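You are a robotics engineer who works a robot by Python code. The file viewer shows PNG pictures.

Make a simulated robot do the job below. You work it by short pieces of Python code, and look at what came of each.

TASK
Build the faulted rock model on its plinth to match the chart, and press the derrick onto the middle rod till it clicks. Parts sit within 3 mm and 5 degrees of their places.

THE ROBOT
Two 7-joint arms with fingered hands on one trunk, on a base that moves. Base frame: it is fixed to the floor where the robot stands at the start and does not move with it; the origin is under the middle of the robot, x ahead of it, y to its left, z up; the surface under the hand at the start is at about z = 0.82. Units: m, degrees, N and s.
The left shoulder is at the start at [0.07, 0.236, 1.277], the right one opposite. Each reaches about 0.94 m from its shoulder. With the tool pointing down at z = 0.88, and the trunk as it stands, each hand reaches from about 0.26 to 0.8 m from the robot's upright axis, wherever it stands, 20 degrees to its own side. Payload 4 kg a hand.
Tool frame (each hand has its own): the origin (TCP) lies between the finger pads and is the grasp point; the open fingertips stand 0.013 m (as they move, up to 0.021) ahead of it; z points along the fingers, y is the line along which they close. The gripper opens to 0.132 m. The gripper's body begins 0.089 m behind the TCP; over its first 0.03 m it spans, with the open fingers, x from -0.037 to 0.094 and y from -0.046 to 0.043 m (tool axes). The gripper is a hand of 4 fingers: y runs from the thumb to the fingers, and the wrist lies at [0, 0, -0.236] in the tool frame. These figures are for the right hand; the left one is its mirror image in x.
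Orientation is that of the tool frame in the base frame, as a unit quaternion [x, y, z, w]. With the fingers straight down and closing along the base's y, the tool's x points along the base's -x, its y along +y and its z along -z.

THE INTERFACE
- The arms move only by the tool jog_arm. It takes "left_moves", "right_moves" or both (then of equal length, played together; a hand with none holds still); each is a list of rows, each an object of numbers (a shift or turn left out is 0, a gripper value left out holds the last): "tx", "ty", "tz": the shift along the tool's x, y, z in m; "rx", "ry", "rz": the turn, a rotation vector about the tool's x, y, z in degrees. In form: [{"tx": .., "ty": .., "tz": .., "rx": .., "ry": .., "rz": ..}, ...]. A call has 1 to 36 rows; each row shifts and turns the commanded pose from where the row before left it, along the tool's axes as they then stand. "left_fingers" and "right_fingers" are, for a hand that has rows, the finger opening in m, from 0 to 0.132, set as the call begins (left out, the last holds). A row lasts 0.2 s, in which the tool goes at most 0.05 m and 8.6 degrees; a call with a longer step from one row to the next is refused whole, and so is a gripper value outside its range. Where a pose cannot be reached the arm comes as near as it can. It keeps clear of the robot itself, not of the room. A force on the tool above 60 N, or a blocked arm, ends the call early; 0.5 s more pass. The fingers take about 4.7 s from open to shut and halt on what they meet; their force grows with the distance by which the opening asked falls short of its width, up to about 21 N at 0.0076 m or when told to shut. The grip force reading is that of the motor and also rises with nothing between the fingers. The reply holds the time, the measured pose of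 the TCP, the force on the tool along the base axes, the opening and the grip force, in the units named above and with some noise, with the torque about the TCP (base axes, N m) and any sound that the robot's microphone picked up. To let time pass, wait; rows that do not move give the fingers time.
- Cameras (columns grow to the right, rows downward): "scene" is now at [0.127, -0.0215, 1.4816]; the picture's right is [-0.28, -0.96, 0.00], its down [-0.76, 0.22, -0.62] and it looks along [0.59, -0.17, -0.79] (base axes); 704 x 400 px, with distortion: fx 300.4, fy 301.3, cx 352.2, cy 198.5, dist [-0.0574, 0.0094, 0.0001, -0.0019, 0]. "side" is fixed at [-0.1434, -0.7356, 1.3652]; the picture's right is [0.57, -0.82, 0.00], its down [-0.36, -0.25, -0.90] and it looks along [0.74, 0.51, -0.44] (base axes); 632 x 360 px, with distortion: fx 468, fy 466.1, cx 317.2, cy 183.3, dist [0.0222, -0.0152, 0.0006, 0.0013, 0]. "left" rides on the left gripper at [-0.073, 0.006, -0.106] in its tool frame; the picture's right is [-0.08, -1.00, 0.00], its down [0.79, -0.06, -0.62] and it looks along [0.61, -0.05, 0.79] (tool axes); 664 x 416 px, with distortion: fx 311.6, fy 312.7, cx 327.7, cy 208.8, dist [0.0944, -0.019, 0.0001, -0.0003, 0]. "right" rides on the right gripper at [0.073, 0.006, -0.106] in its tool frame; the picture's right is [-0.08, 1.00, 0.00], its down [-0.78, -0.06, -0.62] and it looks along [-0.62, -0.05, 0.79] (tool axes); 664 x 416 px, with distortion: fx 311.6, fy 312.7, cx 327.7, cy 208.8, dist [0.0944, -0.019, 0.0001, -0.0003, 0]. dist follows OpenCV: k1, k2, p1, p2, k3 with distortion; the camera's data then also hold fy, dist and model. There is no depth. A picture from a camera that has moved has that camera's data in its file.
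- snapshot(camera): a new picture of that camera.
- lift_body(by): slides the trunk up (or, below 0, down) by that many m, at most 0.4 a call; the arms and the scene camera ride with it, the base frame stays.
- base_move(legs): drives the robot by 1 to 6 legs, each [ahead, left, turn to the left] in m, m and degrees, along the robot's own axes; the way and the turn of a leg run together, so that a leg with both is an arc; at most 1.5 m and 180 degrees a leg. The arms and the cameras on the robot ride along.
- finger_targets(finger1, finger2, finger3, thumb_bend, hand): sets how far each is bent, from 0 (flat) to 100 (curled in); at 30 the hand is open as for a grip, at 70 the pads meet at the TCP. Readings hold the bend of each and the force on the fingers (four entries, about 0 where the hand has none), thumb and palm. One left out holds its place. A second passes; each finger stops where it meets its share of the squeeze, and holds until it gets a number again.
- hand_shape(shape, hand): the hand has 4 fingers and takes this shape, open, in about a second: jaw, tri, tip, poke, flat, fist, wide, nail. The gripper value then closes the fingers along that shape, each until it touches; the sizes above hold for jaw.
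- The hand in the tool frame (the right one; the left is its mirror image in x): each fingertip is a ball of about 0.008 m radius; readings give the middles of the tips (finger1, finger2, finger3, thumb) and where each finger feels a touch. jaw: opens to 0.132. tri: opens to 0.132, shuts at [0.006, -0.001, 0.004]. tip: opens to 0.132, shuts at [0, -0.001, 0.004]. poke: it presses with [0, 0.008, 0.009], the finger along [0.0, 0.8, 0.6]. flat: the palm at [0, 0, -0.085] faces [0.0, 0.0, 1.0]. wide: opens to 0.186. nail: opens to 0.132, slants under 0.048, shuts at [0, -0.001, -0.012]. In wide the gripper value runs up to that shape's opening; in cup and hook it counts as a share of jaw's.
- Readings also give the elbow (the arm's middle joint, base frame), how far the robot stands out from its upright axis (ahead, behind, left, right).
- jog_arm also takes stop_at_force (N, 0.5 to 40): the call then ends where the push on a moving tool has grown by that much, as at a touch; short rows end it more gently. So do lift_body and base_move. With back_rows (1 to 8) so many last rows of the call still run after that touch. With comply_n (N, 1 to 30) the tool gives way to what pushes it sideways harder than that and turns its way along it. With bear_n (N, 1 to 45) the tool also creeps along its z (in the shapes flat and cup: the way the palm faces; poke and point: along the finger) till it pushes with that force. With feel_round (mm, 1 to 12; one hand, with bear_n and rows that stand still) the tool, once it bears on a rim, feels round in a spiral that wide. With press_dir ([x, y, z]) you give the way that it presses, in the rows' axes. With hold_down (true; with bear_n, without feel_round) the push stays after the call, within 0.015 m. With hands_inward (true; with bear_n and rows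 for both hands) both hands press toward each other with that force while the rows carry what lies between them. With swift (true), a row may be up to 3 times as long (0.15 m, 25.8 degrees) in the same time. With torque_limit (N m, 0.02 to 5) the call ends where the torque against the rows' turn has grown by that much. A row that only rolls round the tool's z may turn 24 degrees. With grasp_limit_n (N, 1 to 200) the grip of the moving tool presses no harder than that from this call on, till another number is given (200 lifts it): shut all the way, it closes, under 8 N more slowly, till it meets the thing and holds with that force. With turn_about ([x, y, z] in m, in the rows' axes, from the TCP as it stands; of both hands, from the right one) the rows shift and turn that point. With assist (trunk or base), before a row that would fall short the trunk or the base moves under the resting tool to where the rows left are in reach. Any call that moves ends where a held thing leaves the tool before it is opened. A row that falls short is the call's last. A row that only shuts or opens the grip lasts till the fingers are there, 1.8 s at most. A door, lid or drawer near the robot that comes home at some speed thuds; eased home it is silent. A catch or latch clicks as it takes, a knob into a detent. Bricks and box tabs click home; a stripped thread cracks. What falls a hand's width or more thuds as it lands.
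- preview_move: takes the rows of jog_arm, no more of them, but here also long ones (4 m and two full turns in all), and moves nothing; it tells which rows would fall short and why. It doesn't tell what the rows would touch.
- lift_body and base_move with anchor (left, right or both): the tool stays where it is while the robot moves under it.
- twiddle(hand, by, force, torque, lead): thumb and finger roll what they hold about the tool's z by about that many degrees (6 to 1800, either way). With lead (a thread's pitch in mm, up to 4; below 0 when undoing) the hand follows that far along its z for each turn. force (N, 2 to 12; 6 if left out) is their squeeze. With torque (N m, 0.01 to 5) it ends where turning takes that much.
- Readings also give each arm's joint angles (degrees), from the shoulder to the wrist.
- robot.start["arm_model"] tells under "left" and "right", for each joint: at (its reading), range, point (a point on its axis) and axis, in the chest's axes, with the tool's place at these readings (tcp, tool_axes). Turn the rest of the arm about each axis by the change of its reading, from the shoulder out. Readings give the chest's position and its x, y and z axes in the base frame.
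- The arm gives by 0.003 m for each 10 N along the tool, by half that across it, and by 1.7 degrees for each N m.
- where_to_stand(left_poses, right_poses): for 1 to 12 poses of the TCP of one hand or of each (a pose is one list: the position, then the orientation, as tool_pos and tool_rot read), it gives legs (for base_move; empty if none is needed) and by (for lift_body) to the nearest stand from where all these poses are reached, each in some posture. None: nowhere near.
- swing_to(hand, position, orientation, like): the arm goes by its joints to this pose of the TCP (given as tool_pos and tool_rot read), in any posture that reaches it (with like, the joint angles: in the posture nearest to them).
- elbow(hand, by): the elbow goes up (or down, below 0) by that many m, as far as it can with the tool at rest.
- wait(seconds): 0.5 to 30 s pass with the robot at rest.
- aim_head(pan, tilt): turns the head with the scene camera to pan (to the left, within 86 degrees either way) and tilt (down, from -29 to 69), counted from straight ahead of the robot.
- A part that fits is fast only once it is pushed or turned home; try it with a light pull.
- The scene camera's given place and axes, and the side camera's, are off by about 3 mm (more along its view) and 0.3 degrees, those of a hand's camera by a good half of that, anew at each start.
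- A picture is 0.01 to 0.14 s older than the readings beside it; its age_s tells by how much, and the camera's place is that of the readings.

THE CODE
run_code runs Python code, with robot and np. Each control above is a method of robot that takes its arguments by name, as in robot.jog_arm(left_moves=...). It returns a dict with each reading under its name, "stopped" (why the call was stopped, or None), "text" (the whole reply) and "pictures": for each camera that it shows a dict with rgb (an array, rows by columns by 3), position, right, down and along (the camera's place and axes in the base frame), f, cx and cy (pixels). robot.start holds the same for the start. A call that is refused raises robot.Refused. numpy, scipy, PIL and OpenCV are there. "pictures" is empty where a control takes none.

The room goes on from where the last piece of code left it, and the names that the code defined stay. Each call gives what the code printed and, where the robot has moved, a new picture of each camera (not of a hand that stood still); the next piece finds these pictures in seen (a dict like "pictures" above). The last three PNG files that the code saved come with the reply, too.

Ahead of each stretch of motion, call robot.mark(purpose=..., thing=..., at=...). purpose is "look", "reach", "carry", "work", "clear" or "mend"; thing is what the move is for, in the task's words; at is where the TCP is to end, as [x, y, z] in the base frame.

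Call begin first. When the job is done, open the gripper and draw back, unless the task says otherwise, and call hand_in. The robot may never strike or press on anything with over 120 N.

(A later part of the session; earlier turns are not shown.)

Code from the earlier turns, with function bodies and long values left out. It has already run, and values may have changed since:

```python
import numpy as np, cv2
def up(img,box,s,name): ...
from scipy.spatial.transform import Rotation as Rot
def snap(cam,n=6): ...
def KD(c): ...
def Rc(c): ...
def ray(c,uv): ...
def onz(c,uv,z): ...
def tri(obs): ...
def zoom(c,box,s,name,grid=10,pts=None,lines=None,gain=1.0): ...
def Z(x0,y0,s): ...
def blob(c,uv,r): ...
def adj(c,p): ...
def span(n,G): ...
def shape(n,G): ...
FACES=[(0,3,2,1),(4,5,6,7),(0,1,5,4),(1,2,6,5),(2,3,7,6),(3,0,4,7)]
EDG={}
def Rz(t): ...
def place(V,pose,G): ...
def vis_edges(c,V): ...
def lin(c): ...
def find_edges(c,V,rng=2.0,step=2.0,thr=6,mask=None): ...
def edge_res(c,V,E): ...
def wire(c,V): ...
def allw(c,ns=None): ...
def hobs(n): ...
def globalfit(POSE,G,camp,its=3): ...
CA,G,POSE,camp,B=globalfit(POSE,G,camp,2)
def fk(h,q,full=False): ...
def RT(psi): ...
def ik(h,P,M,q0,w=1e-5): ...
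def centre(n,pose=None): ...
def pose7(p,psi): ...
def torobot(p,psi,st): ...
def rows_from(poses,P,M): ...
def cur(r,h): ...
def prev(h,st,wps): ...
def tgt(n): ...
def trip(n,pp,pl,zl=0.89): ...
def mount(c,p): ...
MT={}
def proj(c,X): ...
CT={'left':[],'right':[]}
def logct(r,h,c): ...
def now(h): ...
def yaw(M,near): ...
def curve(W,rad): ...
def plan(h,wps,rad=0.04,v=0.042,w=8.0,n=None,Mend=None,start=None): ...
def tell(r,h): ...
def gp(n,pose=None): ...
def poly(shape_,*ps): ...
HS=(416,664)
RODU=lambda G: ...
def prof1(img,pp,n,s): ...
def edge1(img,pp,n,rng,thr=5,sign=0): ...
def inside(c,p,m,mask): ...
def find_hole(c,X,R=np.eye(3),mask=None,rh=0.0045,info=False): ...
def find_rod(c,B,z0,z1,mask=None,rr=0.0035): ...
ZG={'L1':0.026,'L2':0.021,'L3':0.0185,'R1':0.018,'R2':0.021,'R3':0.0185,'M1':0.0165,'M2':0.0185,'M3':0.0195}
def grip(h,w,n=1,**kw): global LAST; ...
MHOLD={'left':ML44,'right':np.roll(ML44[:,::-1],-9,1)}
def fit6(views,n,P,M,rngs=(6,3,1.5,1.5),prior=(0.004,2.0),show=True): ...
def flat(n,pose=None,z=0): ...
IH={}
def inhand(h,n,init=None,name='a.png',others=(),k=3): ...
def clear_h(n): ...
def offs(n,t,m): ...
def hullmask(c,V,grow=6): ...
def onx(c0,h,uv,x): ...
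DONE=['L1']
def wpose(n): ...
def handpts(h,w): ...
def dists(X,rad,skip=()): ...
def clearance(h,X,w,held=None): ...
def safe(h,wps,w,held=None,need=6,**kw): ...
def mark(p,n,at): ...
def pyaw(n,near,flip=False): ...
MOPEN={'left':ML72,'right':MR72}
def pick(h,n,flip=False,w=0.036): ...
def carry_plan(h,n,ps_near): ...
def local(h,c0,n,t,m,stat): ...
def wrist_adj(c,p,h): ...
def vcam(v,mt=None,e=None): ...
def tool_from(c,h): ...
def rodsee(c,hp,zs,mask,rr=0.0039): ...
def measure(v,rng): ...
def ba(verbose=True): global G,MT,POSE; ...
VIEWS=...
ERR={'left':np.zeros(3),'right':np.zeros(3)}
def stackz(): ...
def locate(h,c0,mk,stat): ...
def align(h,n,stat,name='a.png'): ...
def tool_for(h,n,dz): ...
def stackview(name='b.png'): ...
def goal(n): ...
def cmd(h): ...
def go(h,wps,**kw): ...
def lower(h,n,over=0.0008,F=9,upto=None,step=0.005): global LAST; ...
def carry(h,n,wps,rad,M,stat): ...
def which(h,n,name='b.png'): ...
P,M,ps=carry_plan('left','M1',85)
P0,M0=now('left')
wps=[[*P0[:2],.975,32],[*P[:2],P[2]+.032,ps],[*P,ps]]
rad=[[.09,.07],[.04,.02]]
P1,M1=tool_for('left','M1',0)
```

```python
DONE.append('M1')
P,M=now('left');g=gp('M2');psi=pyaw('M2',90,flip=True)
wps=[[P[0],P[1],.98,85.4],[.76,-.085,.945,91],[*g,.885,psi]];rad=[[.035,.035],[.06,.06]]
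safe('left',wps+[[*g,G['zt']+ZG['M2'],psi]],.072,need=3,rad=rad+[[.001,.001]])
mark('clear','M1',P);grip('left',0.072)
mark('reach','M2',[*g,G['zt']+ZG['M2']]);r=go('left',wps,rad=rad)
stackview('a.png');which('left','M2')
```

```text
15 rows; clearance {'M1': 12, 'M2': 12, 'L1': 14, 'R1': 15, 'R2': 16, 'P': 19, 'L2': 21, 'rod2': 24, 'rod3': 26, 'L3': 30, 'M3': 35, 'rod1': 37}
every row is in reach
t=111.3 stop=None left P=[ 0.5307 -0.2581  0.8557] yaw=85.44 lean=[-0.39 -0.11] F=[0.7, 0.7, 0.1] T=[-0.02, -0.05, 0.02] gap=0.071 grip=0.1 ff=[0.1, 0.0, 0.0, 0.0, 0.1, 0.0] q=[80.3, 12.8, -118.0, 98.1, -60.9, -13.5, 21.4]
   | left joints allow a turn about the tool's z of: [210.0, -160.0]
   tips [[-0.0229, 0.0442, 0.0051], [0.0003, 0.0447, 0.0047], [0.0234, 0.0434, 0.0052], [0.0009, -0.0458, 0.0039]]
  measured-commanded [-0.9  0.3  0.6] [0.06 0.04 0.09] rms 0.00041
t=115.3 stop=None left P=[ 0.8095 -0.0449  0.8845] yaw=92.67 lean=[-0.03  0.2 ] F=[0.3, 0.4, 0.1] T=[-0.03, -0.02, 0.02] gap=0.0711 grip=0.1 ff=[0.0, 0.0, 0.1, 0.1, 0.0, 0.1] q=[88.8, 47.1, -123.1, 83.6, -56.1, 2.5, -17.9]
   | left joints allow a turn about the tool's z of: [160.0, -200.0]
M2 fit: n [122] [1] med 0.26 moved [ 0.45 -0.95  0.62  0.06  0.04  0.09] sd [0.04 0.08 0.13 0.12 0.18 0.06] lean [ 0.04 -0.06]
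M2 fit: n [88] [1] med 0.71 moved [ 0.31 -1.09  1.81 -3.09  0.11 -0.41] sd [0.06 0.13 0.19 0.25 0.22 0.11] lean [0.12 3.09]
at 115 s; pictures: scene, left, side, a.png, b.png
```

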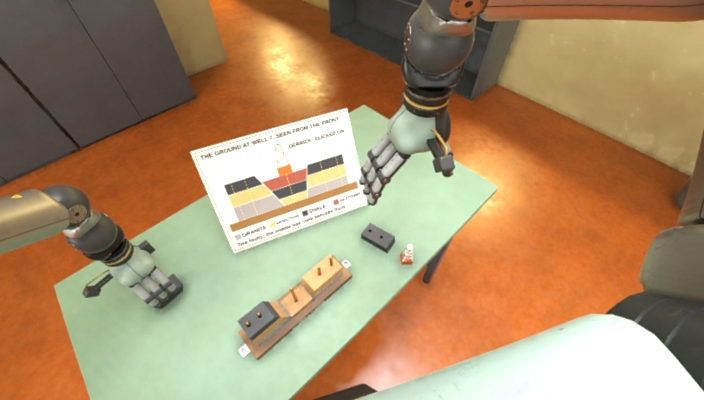

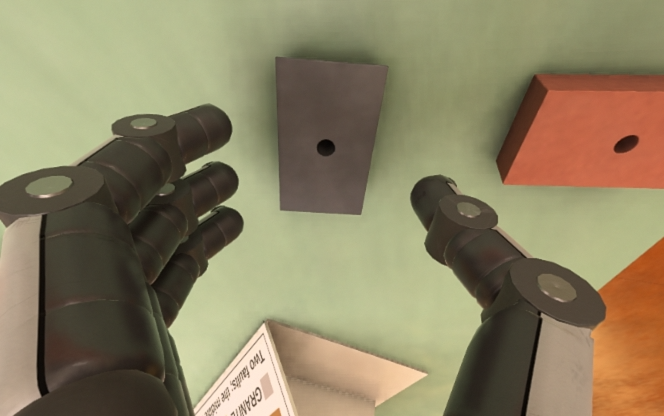

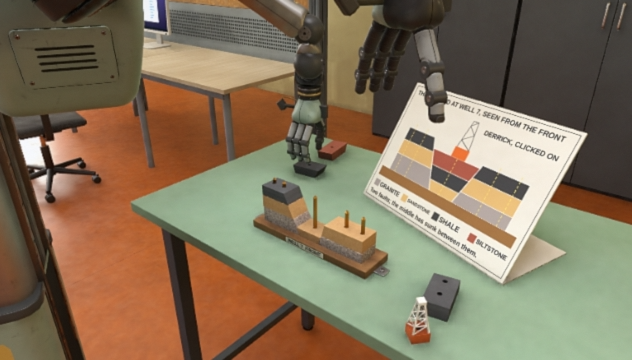

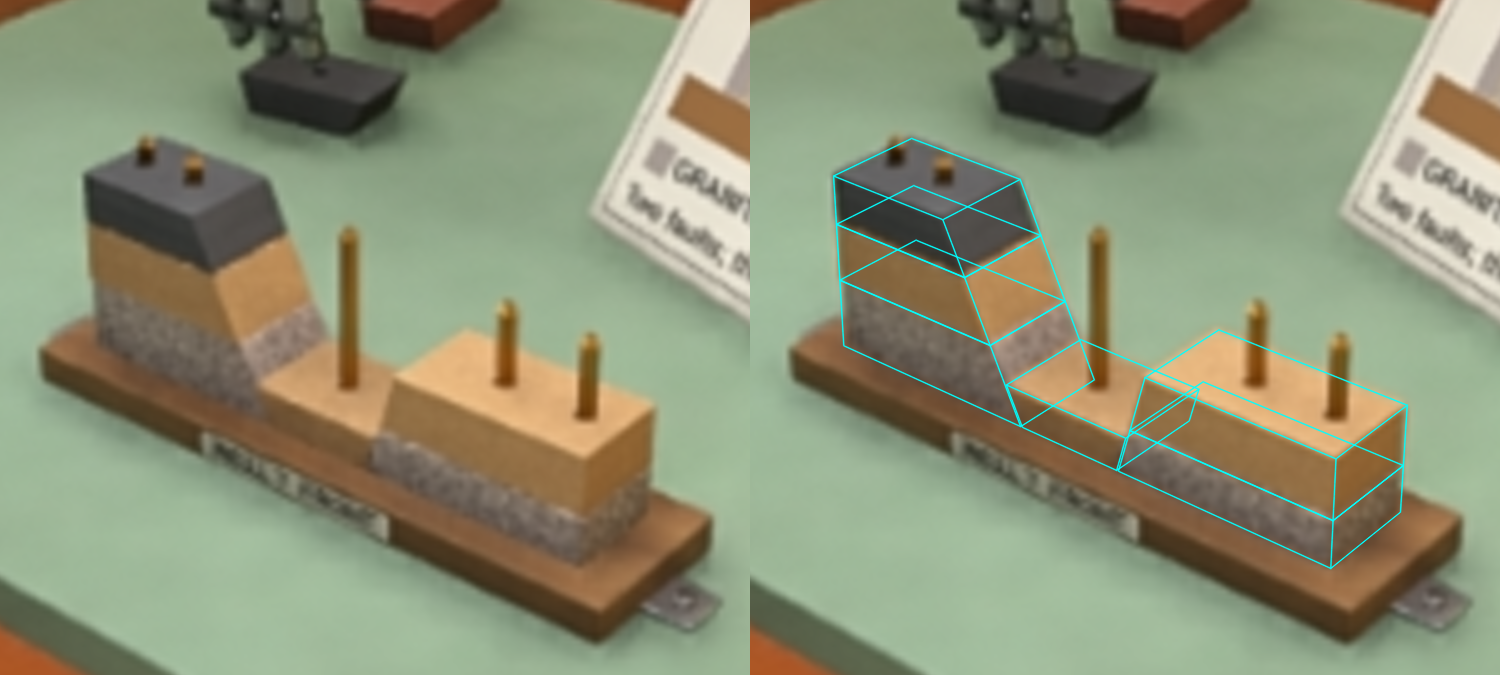

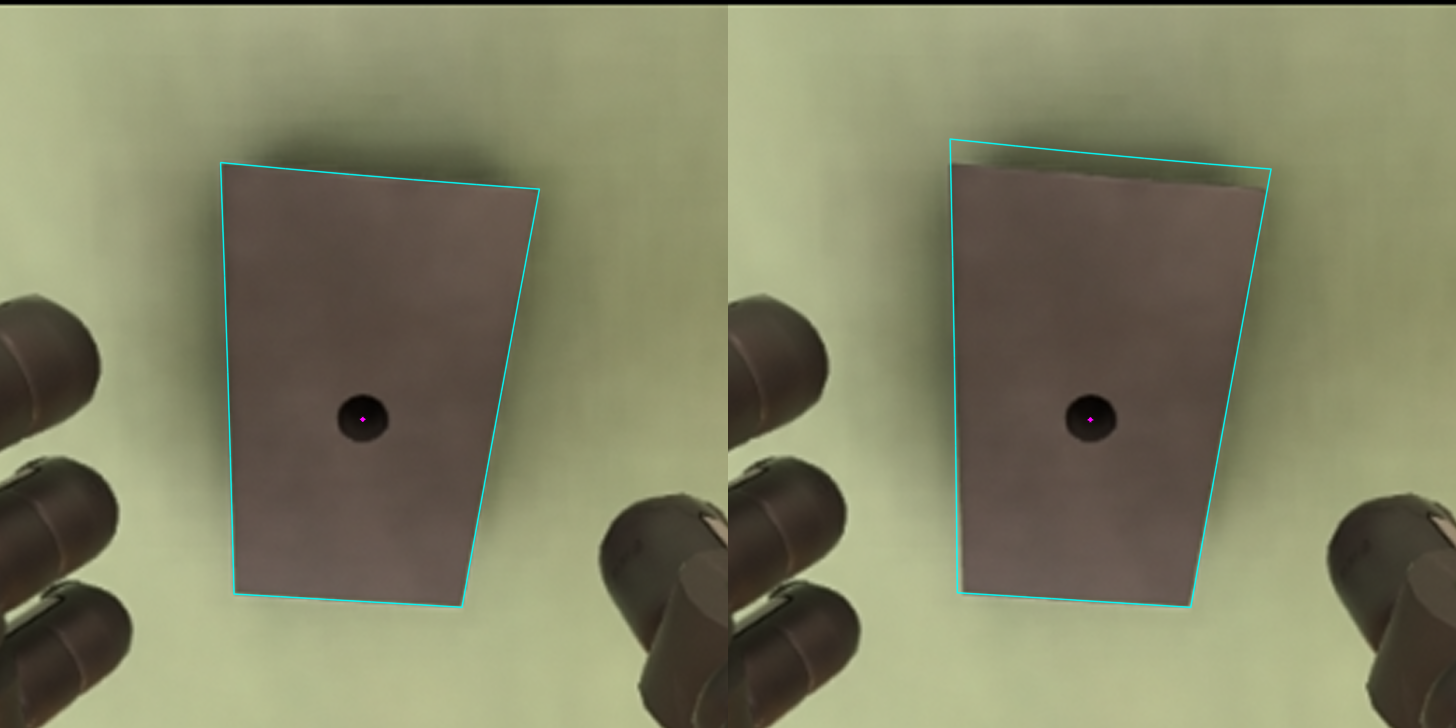

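```python
LM=pick('left','M2',flip=True);ERR['left']=np.array([0.0008,-.0008,-.001])
P,M,ps=carry_plan('left','M2',-95);P0,M0=now('left');print(P,ps,np.degrees(M[:2,2]))
wps=[[*P0[:2],.93,82],[.66,-.155,.985,-20],[*P[:2],P[2]+.032,ps],[*P,ps]];rad=[[.055,.05],[.06,.06],[.04,.02]]
safe('left',wps,.044,held='M2',rad=rad,v=.036)
print(robot.preview_move(left_moves=plan('left',wps+[[*P[:2],.872,ps]],rad+[[.001,.001]],v=.05,w=12)[0])['text'])
```

```text
M2 fit: n [122] [1] med 0.25 moved [ 0.43 -0.93  0.65  0.09  0.12  0.1 ] sd [0.06 0.08 0.15 0.15 0.34 0.07] lean [ 0.12 -0.09]
seen [ 0.8093 -0.0441  0.8211] expected [ 0.8089 -0.0431] 93.02
4 rows; clearance {'M2': 11, 'M3': 35}
every row is in reach
  measured-commanded [ 0.6 -1.5 -0.3] [ 0.22  0.01 -0.23] rms 0.00034
t=116.6 stop=None left P=[ 0.8079 -0.0434  0.8395] yaw=93.00 lean=[-0.19  0.21] F=[0.1, 0.0, 0.7] T=[0.0, -0.02, 0.01] gap=0.0711 grip=0.1 ff=[0.0, 0.0, 0.0, 0.1, 0.1, 0.2] q=[82.9, 44.2, -123.1, 77.7, -51.7, 2.4, -19.1]
   | left joints allow a turn about the tool's z of: [160.0, -210.0]
t=118.0 stop=None left P=[ 0.8081 -0.0435  0.8393] yaw=93.00 lean=[-0.23  0.18] F=[0.2, 0.4, 0.2] T=[0.0, 0.04, 0.02] gap=0.0439 grip=21.2 ff=[6.4, 6.3, 6.5, 0.0, 19.4, 0.0] q=[82.9, 44.1, -123.1, 77.7, -51.7, 2.5, -19.1]
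   | left joints allow a turn about the tool's z of: [160.0, -210.0]
   tips [[-0.0222, 0.029, 0.0051], [-0.0006, 0.0288, 0.0046], [0.0232, 0.0292, 0.0049], [0.0003, -0.0312, 0.0032]]
M2 fit: n [137] [1] med 0.29 moved [-0.83  0.37  0.48 -0.08  0.1   0.06] sd [0.04 0.05 0.08 0.08 0.22 0.05] lean [0.1  0.08]
  tool [ 0.8081 -0.0435  0.8393] holes in tool [[-0.8, -0.1, -5.0]]
[ 0.53259522 -0.25501199  0.9588095 ] -94.5143121572437 [ 0.09135322 -0.27562523]
27 rows; clearance {'rod3': 11, 'L3': 28}
every row is in reach
every row is in reach
left fingertips at the last pose, as now bent (base frame): [[0.56, -0.281, 0.867], [0.562, -0.258, 0.867], [0.564, -0.235, 0.867], [0.502, -0.253, 0.868]]
at 118 s; pictures: scene, left, side
```

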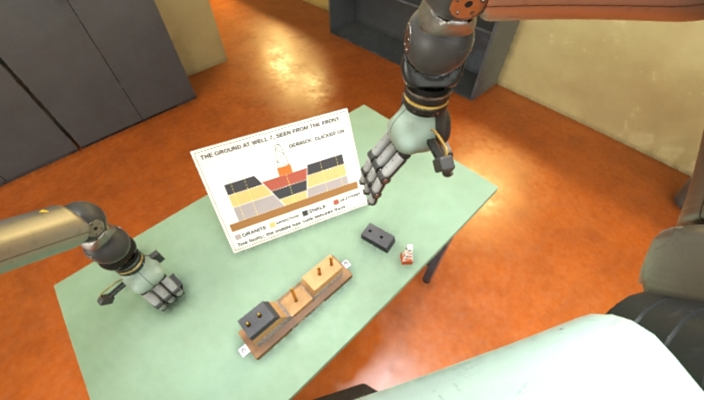

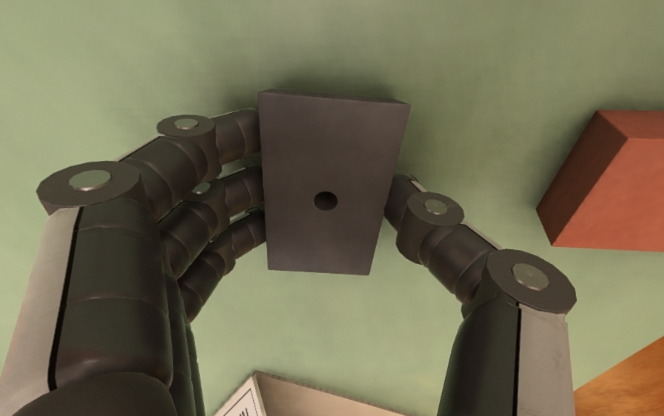

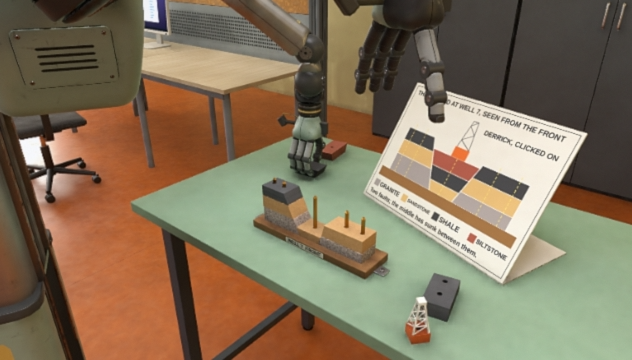

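```python
d=carry('left','M2',wps,rad,M,['P','R2','L3','M1'])
```

```text
measured-commanded [-0.5  0.2  0.5] [ 0.21  0.22 -0.04] rms 0.0004
t=124.4 stop=None left P=[ 0.5339 -0.2539  0.9587] yaw=-94.36 lean=[ 0.2  -0.26] F=[0.0, 0.1, -2.7] T=[0.01, 0.0, 0.0] gap=0.0435 grip=21.3 ff=[6.5, 6.3, 6.3, 0.0, 19.2, 0.0] q=[102.2, 10.5, -125.1, 112.0, -55.1, -0.9, -145.1]
   | left joints allow a turn about the tool's z of: [30.0, -320.0]
M2 fit: n [142] [1] med 0.72 moved [-0.03 -0.1  -0.78  2.05  0.46  0.2 ] sd [0.04 0.07 0.12 0.12 0.29 0.09] lean [ 0.35 -2.07]
  tool [ 0.5339 -0.2539  0.9587] holes in tool [[-1.3, 0.0, -4.2]]
  used ([44, 43, 26, 16], 0, [0, 0, 0, 0, 0], 0.22) pose error [ 0.15 -0.07 -1.56] +- [0.16 0.21 0.21]
  under-holes off (u,v,z mm) [[-2.19, 0.39, 82.13]] rot [-0.45  1.92  0.21] tips at 73.6
at 124 s; pictures: scene, left, side, a.png
```

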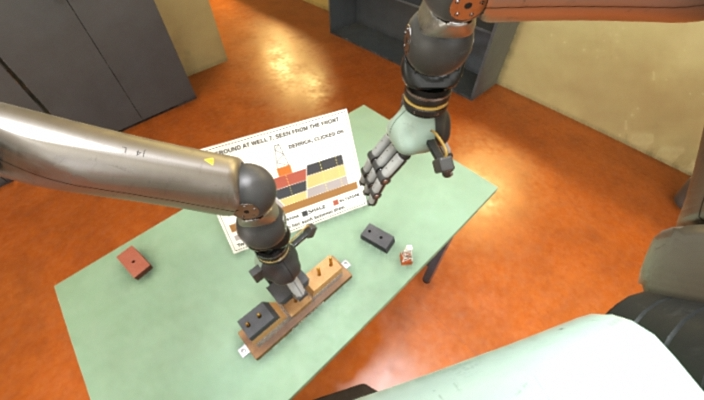

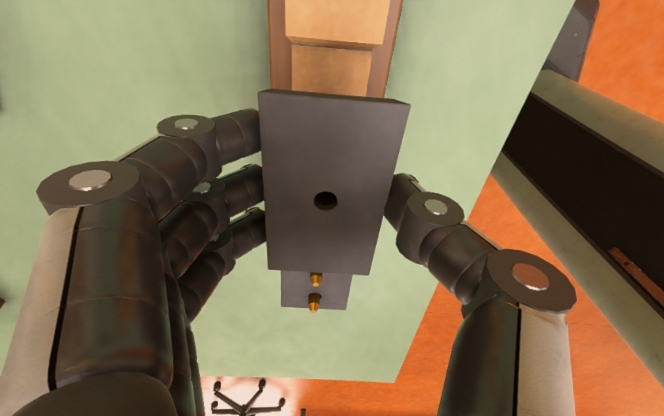

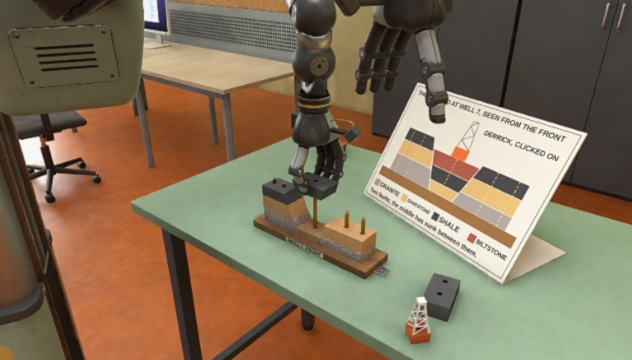

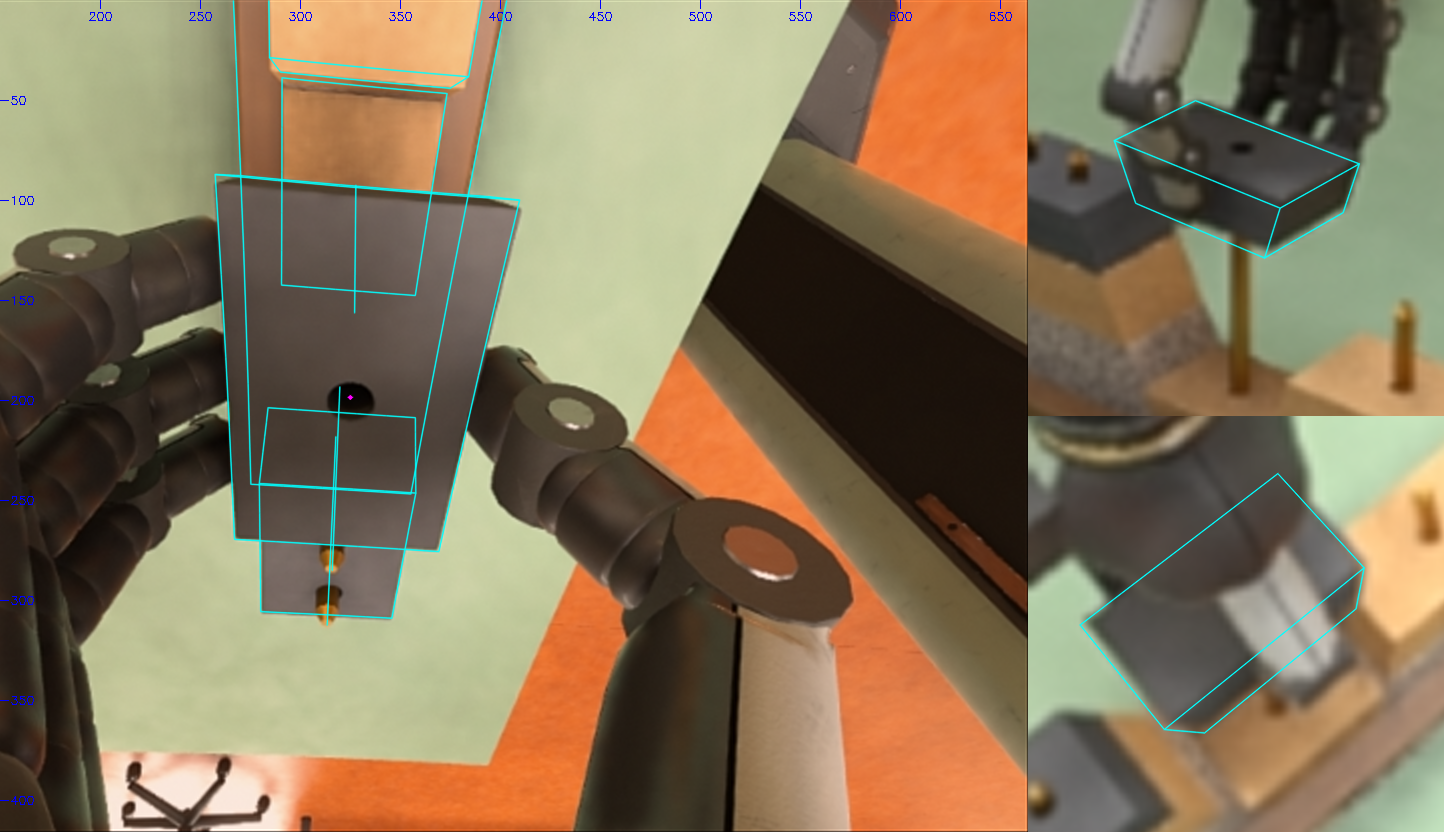

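```python
tg,mg=goal('M2');IH['left']=(M.T@(tg+[0,0,clear_h('M2')+0.010]-P-np.array([0.0008,-.0008,-.001])),M.T@mg)
_fe=find_edges
def find_edges(c,V,**kw):
    E=_fe(c,V,**kw);vis=[]
    for f in FACES:
        n=np.cross(V[f[1]]-V[f[0]],V[f[3]]-V[f[0]]);d=c['position']-V[list(f)].mean(0);vis.append(n@d/np.linalg.norm(n)/np.linalg.norm(d))
    keep=[not(e[7]==2 and min(vis[k] for k in EDG[(int(e[0]),int(e[1]))])<0.14) for e in E]
    return E[np.array(keep,bool)]
_fit6=fit6
def inhand(h,n,init=None,name=None,others=(),k=3):
    c0=snap(h,k);c=mount(c0,MT[h]);P,M=tool_from(c0,h)
    t,m=init if init is not None else (P+M@IH[h][0],M@IH[h][1])
    t,m=fit6([(c,MHOLD[h])],n,t,m,**({} if init is not None else dict(rngs=(2.5,1.5,1.5),prior=(.002,1.))));IH[h]=(M.T@(t-P),M.T@m)
    print('  tool',P.round(4),'holes in tool',((shape(n,G)[1]@IH[h][1].T+IH[h][0])*1e3).round(1).tolist());return c0,t,m
d=align('left','M2',['P','R2','L3'])
```

```text
M2 fit: n [124] [1] med 0.35 moved [-0.01 -0.05 -0.08  0.09  0.1  -0.01] sd [0.04 0.04 0.08 0.13 0.23 0.05] lean [-0.01 -0.11]
  tool [ 0.5339 -0.2539  0.9587] holes in tool [[-0.9, -0.0, -4.9]]
  used ([44, 42, 27], 0, [0, 0, 0, 0, 0], 0.21) pose error [ 0.15 -0.07 -1.6 ] +- [0.16 0.21 0.21]
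  under-holes off (u,v,z mm) [[-1.85, 0.5, 82.77]] rot [0.06 0.   0.01] tips at 73.6
at 124 s; pictures: a.png
```

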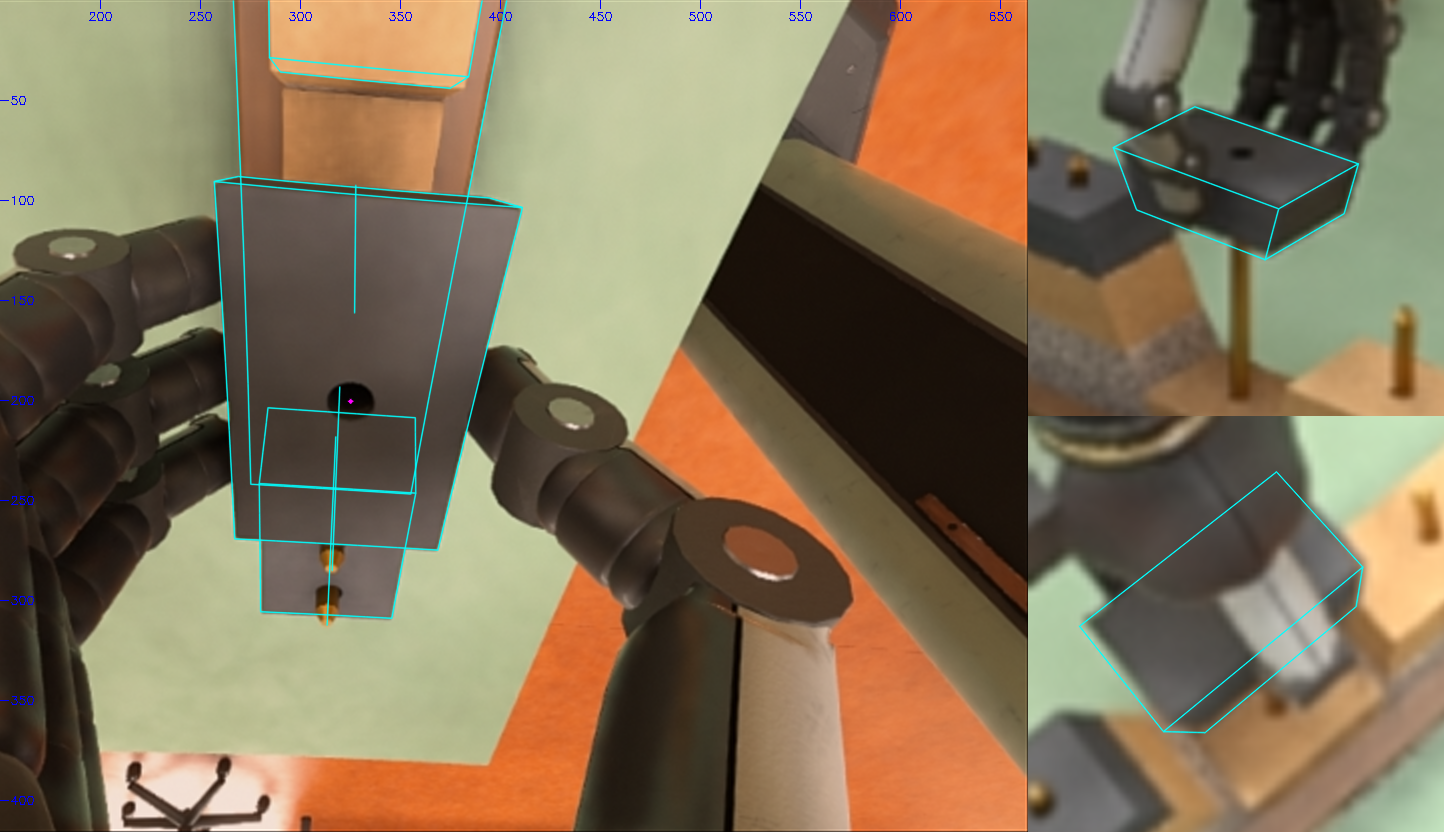

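```python
ERR['left'][1]-=0.0003
r=lower('left','M2',over=0.001)
d=align('left','M2',['P','R2','L3'])
```

```text
measured-commanded [ 0.6  1.5 -0.2] [-0.01 -0.09  0.15] rms 0.00042
seat [ 0.5332 -0.2554  0.8759] 20 rows; side step [-0.5 -1. ]
t=128.7 stop=None left P=[ 0.5334 -0.255   0.8764] yaw=-94.52 lean=[ 0.16 -0.3 ] F=[0.4, 2.5, -0.1] T=[0.01, -0.05, -0.01] gap=0.0435 grip=20.3 ff=[6.4, 6.5, 6.6, 0.0, 19.3, 0.0] q=[92.7, 6.9, -131.1, 103.0, -49.4, -6.3, -149.7]
   | left joints allow a turn about the tool's z of: [30.0, -330.0]
M2 fit: n [91] [1] med 0.24 moved [-0.2   0.67 -0.13 -0.43  0.14  0.01] sd [0.03 0.08 0.09 0.11 0.24 0.05] lean [0.17 0.36]
  tool [ 0.5334 -0.255   0.8764] holes in tool [[-0.1, -0.3, -4.8]]
  used ([77, 103, 73], 0, [0, 0, 0, 0, 0], 0.15) pose error [-0.02 -2.54 -0.56] +- [0.04 0.27 0.13]
  under-holes off (u,v,z mm) [[1.22, -0.12, 1.41]] rot [-0.19 -0.89 -0.03] tips at 73.6
at 129 s; pictures: scene, left, side, a.png
```

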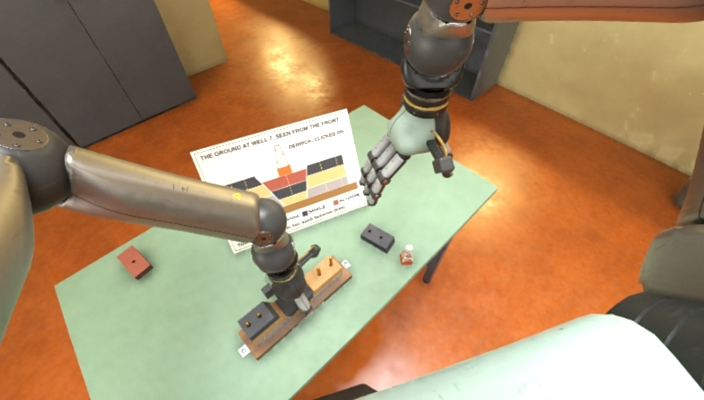

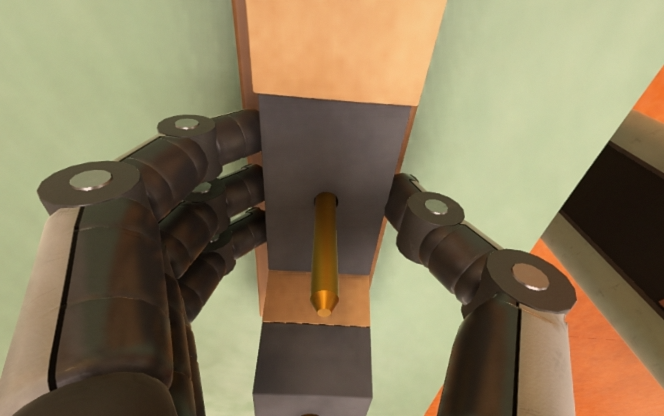

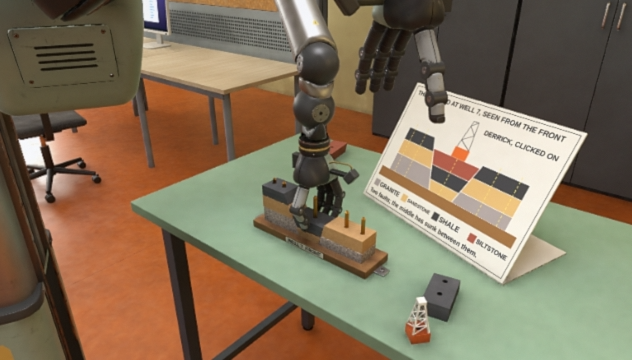

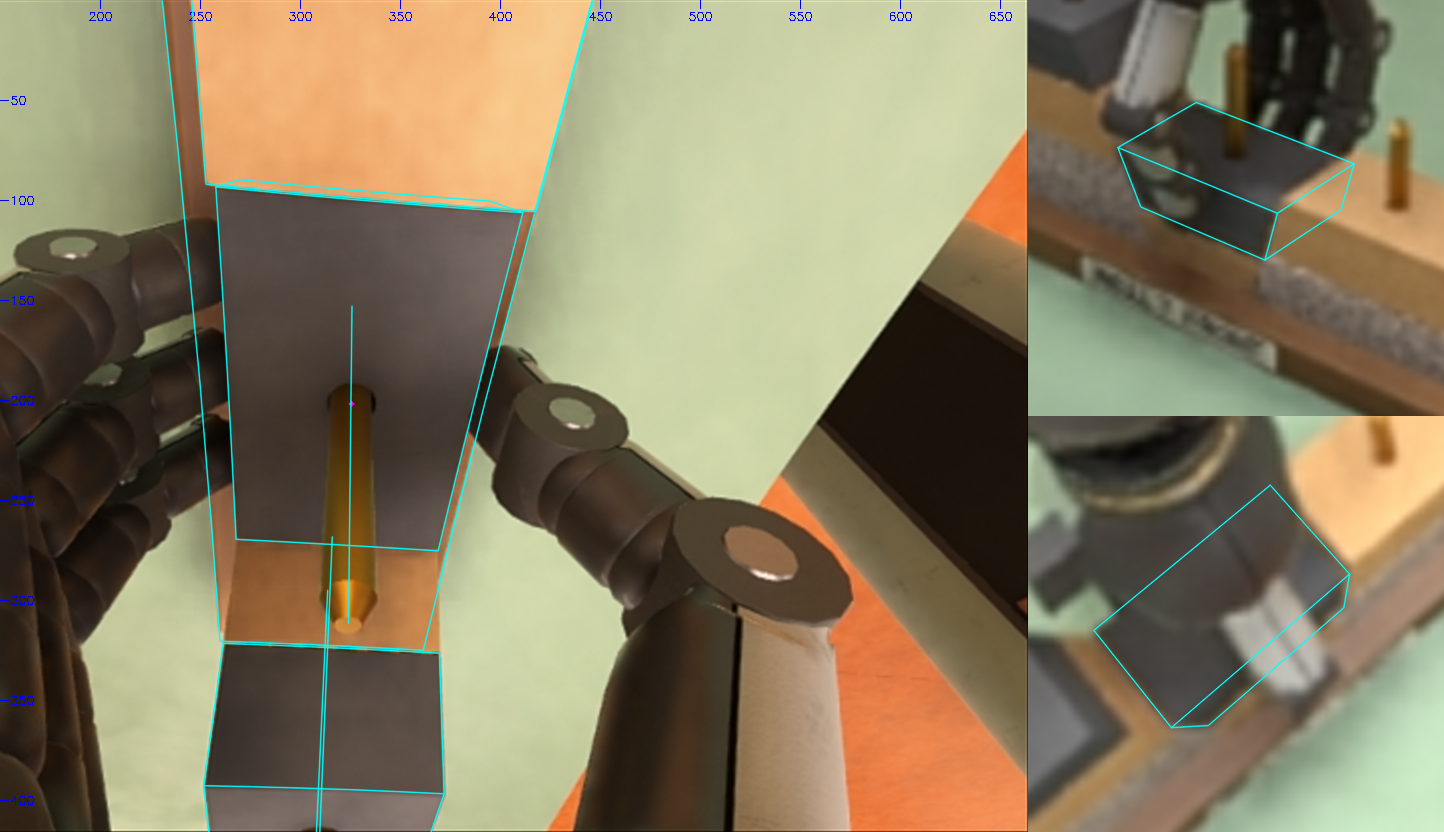

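```python
DONE.append('M2')
P,M=now('left');g=gp('M3');psi=pyaw('M3',5)
wps=[[P[0],P[1],.98,-93],[.86,-.075,.945,-15],[*g,.886,psi]];rad=[[.035,.035],[.07,.07]]
safe('left',wps+[[*g,G['zt']+ZG['M3'],psi]],.072,need=3,rad=rad+[[.001,.001]])
mark('clear','M2',P);grip('left',0.072)
mark('reach','M3',[*g,G['zt']+ZG['M3']]);r=go('left',wps,rad=rad);assert r['stopped'] is None
stackview('a.png')
logct(r,'right',robot.snapshot(camera='right')['pictures']['right'])
g=gp('R3');psi=pyaw('R3',8,flip=True);tg=gp('R3',POSE['P']);gd=gp('D');td=gp('D',POSE['P'])
P,M=now('right')
test=[([*g,.885],psi),([*g,.839],psi),([*g,.93],0),([*tg,.99],-94.5),([*tg,.905],-94.5),([*tg,.97],-94.5),([*gd,.93],-45.5),([*gd,.835],-45.5),([*gd,.93],-45.5),([*td,.99],-94.5),([*td,.915],-94.5)]
print(robot.preview_move(right_moves=rows_from([(p,RT(a)) for p,a in test],P,M))['text'])
```

```text
18 rows; clearance {'M3': 12, 'M2': 13, 'L1': 17, 'L2': 17, 'R2': 17, 'L3': 26, 'R1': 26, 'M1': 28, 'rod3': 31}
every row is in reach
t=130.3 stop=None left P=[ 0.5318 -0.2559  0.8754] yaw=-94.53 lean=[ 0.24 -0.33] F=[-0.6, 0.3, 0.4] T=[0.02, 0.0, -0.01] gap=0.0706 grip=0.1 ff=[0.0, 0.0, 0.1, 0.1, 0.0, 0.0] q=[92.6, 6.9, -131.1, 103.0, -49.3, -6.4, -149.7]
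   | left joints allow a turn about the tool's z of: [30.0, -330.0]
   tips [[-0.0233, 0.0438, 0.0044], [0.0, 0.0438, 0.0049], [0.023, 0.0441, 0.0051], [-0.0002, -0.0451, 0.0029]]
  measured-commanded [-1.1  0.8  0.6] [ 0.03 -0.13  0.08] rms 0.00038
t=134.3 stop=None left P=[ 0.9532 -0.0224  0.8857] yaw=4.58 lean=[ 0.13 -0.15] F=[0.7, 0.5, -0.2] T=[0.03, 0.0, 0.03] gap=0.0707 grip=0.0 ff=[0.1, 0.0, 0.1, 0.1, 0.0, 0.0] q=[79.7, 26.8, -128.5, 27.4, -57.3, 31.8, -130.2]
   | left joints allow a turn about the tool's z of: [60.0, -310.0]
every row is in reach
right fingertips at the last pose, as now bent (base frame): [[0.607, -0.239, 0.911], [0.605, -0.262, 0.911], [0.603, -0.285, 0.911], [0.457, -0.25, 0.912]]
at 134 s; pictures: scene, left, side, a.png
```

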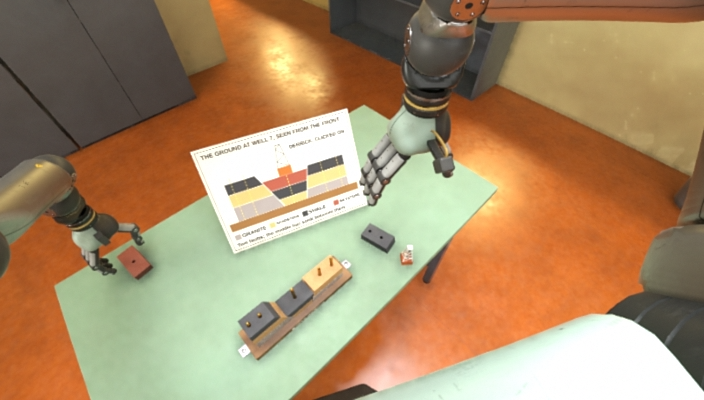

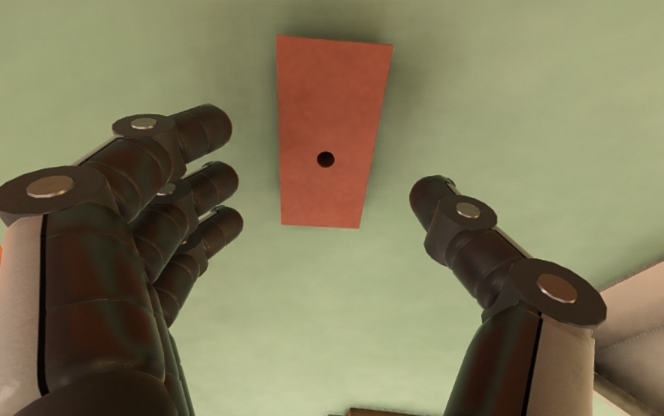

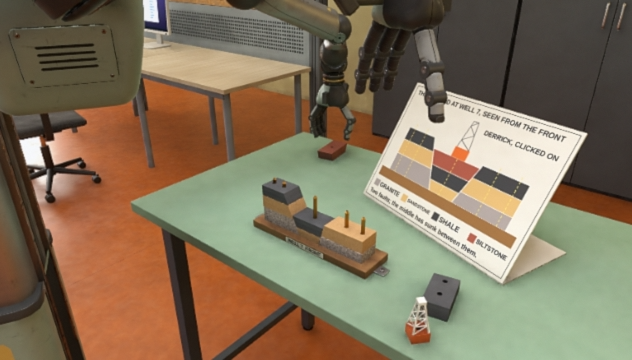

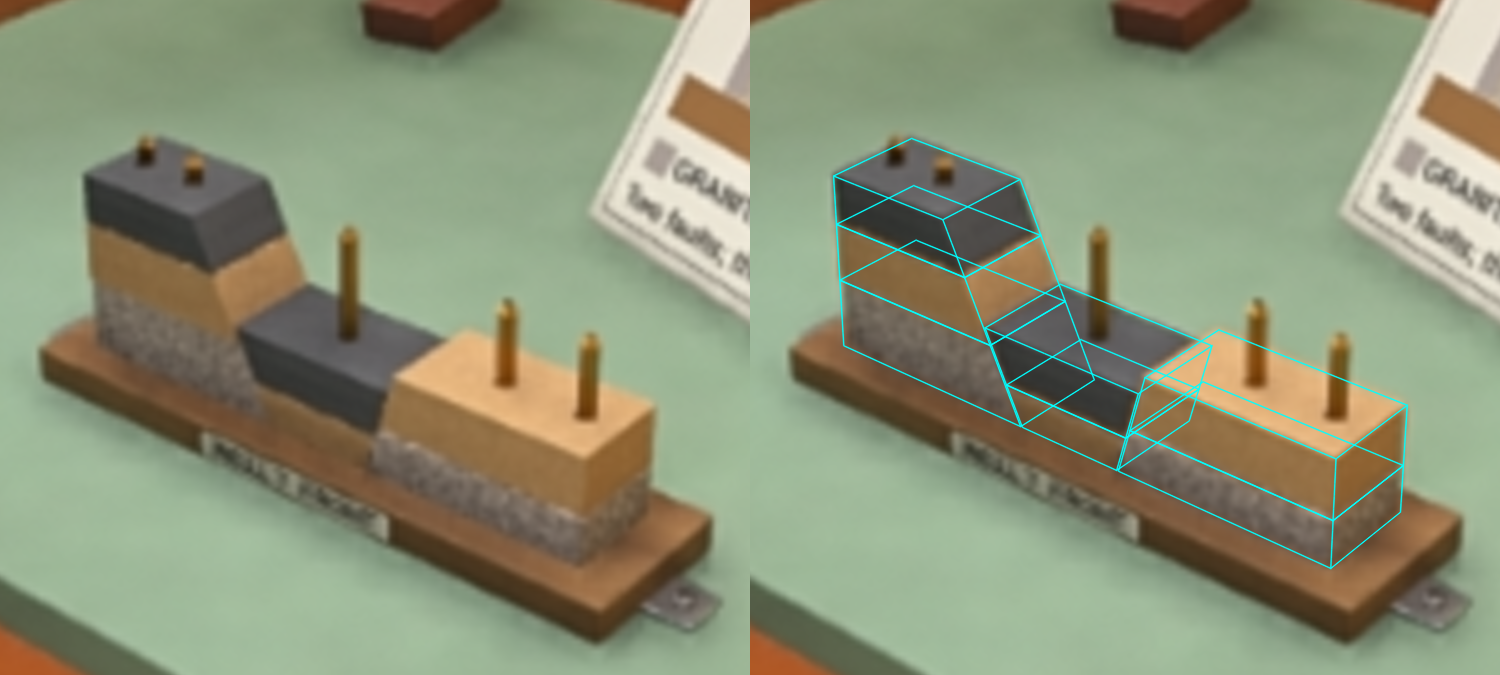

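```python
tl=np.mean([a for a,b in CT['left']],0);Rl=Rot.from_matrix([b for a,b in CT['left']]).mean().as_matrix()
print(tl,np.mean([a for a,b in CT['right']],0))
Fm=np.diag([-1.,1,1]);print((Fm@Rl@Fm).round(4),Rot.from_matrix([b for a,b in CT['right']]).mean().as_matrix().round(4))
CT['right']+=[(Fm@tl,Fm@Rl@Fm)]*20
g=gp('R3');psi=pyaw('R3',8,flip=True)
wps=[[*g,.96,psi-4],[*g,.886,psi]];rad=[[.12,.06]]
safe('right',wps+[[*g,G['zt']+ZG['R3'],psi]],.072,rad=rad+[[.001,.001]])
mark('reach','R3',[*g,G['zt']+ZG['R3']]);r=go('right',wps,rad=rad,fingers=0.072,v=0.036)
```

```text
[-0.07314223  0.00576756 -0.10637464] [ 0.07364012  0.00548725 -0.1063077 ]
[[-7.750e-02 -7.848e-01 -6.148e-01]
 [ 9.970e-01 -6.120e-02 -4.750e-02]
 [-3.000e-04 -6.167e-01  7.872e-01]] [[-0.0785 -0.7847 -0.6149]
 [ 0.9969 -0.0618 -0.0484]
 [-0.     -0.6168  0.7871]]
11 rows; clearance {'R3': 12, 'D': 33}
every row is in reach
  measured-commanded [ 1.8 -0.9 -1.5] [0.11 0.07 0.02] rms 0.00042
t=137.6 stop=None right P=[ 0.508  -0.5397  0.8846] yaw=7.78 lean=[ 0.06 -0.08] F=[0.3, 0.2, 0.1] T=[-0.02, 0.0, 0.03] gap=0.0713 grip=0.0 ff=[0.1, 0.0, 0.0, 0.0, 0.1, 0.1] q=[90.8, 29.7, -126.7, 87.1, -53.7, 2.2, 18.4]
   | right joints allow a turn about the tool's z of: [170.0, -200.0]
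at 138 s; pictures: scene, right, side
```

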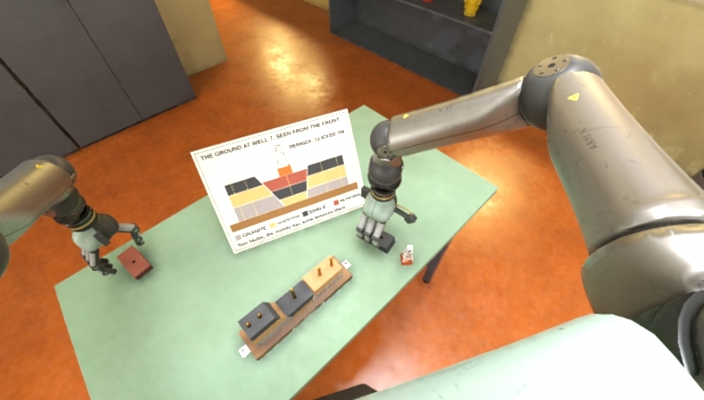

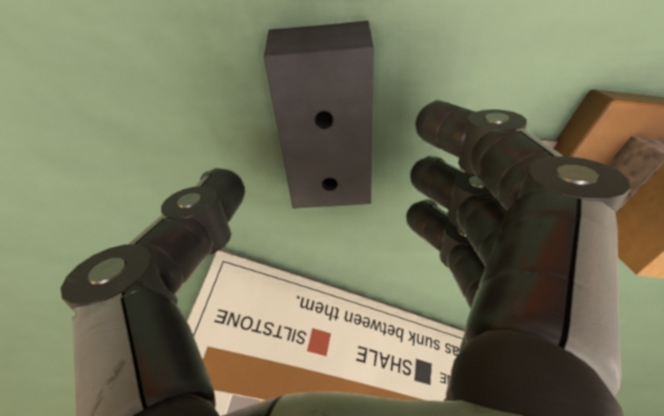

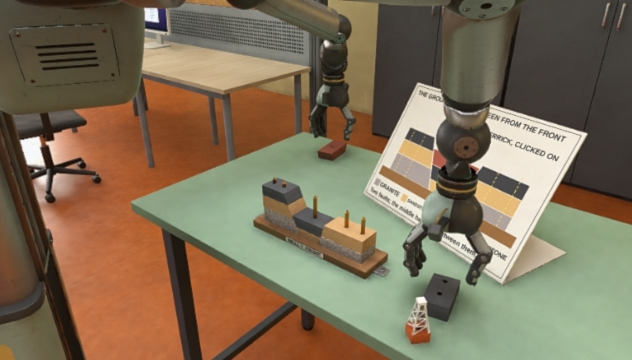

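```python
MR72=poly(HS,[[55,280],[100,240],[130,230],[158,188],[205,162],[240,165],[250,200],[238,248],[200,275],[190,320],[225,416],[68,416]],[[410,110],[432,93],[530,105],[560,150],[636,175],[626,416],[225,416],[280,388],[440,390],[455,315],[398,225],[402,170]])
MOPEN['right']=MR72
RA=snap('right',3);c=mount(RA,MT['right']);mk=MR72.copy()
for k in('R1','R2'): mk|=hullmask(c,shape(k,G)[0]@goal(k)[1].T+goal(k)[0])
v=dict(c=RA,cam='right',ns=['R3','P'],mask=mk,rmask=np.ones(HS,np.uint8));VIEWS.append(v)
for rg in (4,2,1.5): measure(v,rg);ba(verbose=rg==1.5)
RB=pick('right','R3',flip=True)
```

```text
('scene', [(486, 0.23), (30, 0.06), (43, 0.08)], array([ 0.16,  0.06, -0.21, -0.01,  0.02, -0.02]))
('side', [(473, 0.17), (28, 0.09), (59, 0.13)], array([0., 0., 0., 0., 0., 0.]))
('right', [(584, 0.23), (18, 0.06), (60, 0.1)], array([-0.26,  0.52, -0.22, -0.07, -0.06, -0.02]))
('scene', [(317, 0.15), (14, 0.08), (29, 0.04)], array([-0.22,  0.03,  0.24,  0.  , -0.01,  0.  ]))
('scene', [(145, 0.2), (8, 0.12)], array([ 0.07,  0.  , -0.04, -0.01, -0.02,  0.03]))
('right', [(183, 0.22), (4, 0.04), (22, 0.08)], array([ 0.72, -0.07,  0.55,  0.06, -0.03,  0.09]))
('left', [(189, 0.15), (8, 0.1), (18, 0.08)], array([-0.23,  0.23, -0.14, -0.02, -0.  ,  0.14]))
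('left', [(316, 0.17), (6, 0.07), (4, 0.14)], array([ 0.31,  0.04,  0.34,  0.09, -0.06,  0.01]))
('left', [(193, 0.12), (6, 0.11), (5, 0.25)], array([ 0.52, -0.09, -0.43, -0.07, -0.13,  0.07]))
('left', [(139, 0.18), (4, 0.01)], array([-0.52, -0.53, -0.53,  0.13, -0.07, -0.01]))
('left', [(234, 0.21), (8, 0.2)], array([-0.25, -0.98,  0.78,  0.05,  0.09,  0.09]))
('left', [(200, 0.12), (6, 0.12), (2, 0.26)], array([-0.11,  0.86, -0.51,  0.01,  0.06,  0.05]))
('right', [(94, 0.19), (4, 0.07)], array([-0.23, -0.64,  0.07, -0.1 ,  0.17, -0.08]))
scene [-0.91 -0.35  1.77  0.33 -0.08 -0.09]
side [-0.13 -1.96 -1.3  -0.02 -0.1   0.05]
right [ 1.23  1.45 -2.59  0.06 -0.06 -0.06]
left [ 0.74 -2.22  2.51  0.01  0.2  -0.13]
{'zt': 820.5, 'vF': -24.0, 'vB': 23.9, 'uL': -127.3, 'uR': 133.0, 'fL': -22.7, 'sL': 480.6, 'fR': 29.0, 'sR': 269.3, 'g': 0.9, 'r1': -113.2, 'r2': -85.2, 'r4': 79.1, 'r5': 117.2, 'tL': 33.2, 'tR': 21.9, 'tS': 27.6, 'tH': 23.3, 'tM1': 17.4, 'tM3': 25.0, 'pL': -146.9, 'pR': 152.8, 'pF': -39.6, 'pB': 39.7, 'pT': 16.9, 'dW': 29.5, 'dT': 16.9}
{'L1': (0.6877, -0.045, -103.5), 'L2': (0.556, 0.0249, 10.2), 'L3': (0.9921, -0.1341, 15.09), 'R1': (1.0354, 0.0828, 174.73), 'R2': (0.4328, 0.0972, 32.35), 'R3': (0.4162, -0.5532, 7.69), 'M1': (0.6993, -0.1614, 202.81), 'M2': (0.8088, -0.043, 92.93), 'M3': (0.9488, -0.0244, -175.22), 'P': (0.5332, -0.2565, -94.52), 'D': (0.4045, -0.5437, -45.45)}
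R3 fit: n [135] [2] med 0.25 moved [ 1.1   1.13 -0.1  -0.07 -0.24  0.04] sd [0.04 0.05 0.11 0.31 0.11 0.06] lean [-0.24  0.07]
seen [ 0.5075 -0.5399  0.8204] expected [ 0.5064 -0.541 ] 7.73
4 rows; clearance {'R3': 11, 'D': 33}
every row is in reach
  measured-commanded [ 1.5  1.2 -0.9] [-0.13 -0.09  0.07] rms 0.00044
t=138.8 stop=None right P=[ 0.5083 -0.5401  0.8389] yaw=7.82 lean=[ 0.01 -0.11] F=[0.2, -0.1, 0.1] T=[0.0, -0.02, -0.02] gap=0.0713 grip=0.1 ff=[0.0, 0.0, 0.0, 0.1, 0.1, 0.1] q=[85.1, 27.1, -127.3, 80.8, -50.2, 1.3, 16.1]
   | right joints allow a turn about the tool's z of: [180.0, -200.0]
t=140.1 stop=None right P=[ 0.5076 -0.5399  0.8388] yaw=7.78 lean=[-0.05  0.  ] F=[0.2, 0.2, 0.1] T=[0.02, -0.03, -0.02] gap=0.0436 grip=20.7 ff=[6.5, 6.6, 6.5, 0.0, 20.2, 0.0] q=[85.0, 27.2, -127.3, 80.8, -50.1, 1.3, 16.0]
   | right joints allow a turn about the tool's z of: [180.0, -200.0]
   tips [[0.0224, 0.0287, 0.0048], [-0.0005, 0.0289, 0.0045], [-0.0231, 0.0292, 0.005], [-0.0001, -0.0306, 0.0035]]
R3 fit: n [140] [2] med 0.34 moved [-0.25  0.99  1.14  0.01 -0.19  0.12] sd [0.03 0.03 0.07 0.21 0.07 0.05] lean [-0.19 -0.01]
  tool [ 0.5076 -0.5399  0.8388] holes in tool [[-24.6, 0.1, -6.3], [13.4, 0.1, -6.1]]
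at 140 s; pictures: scene, right, side
```

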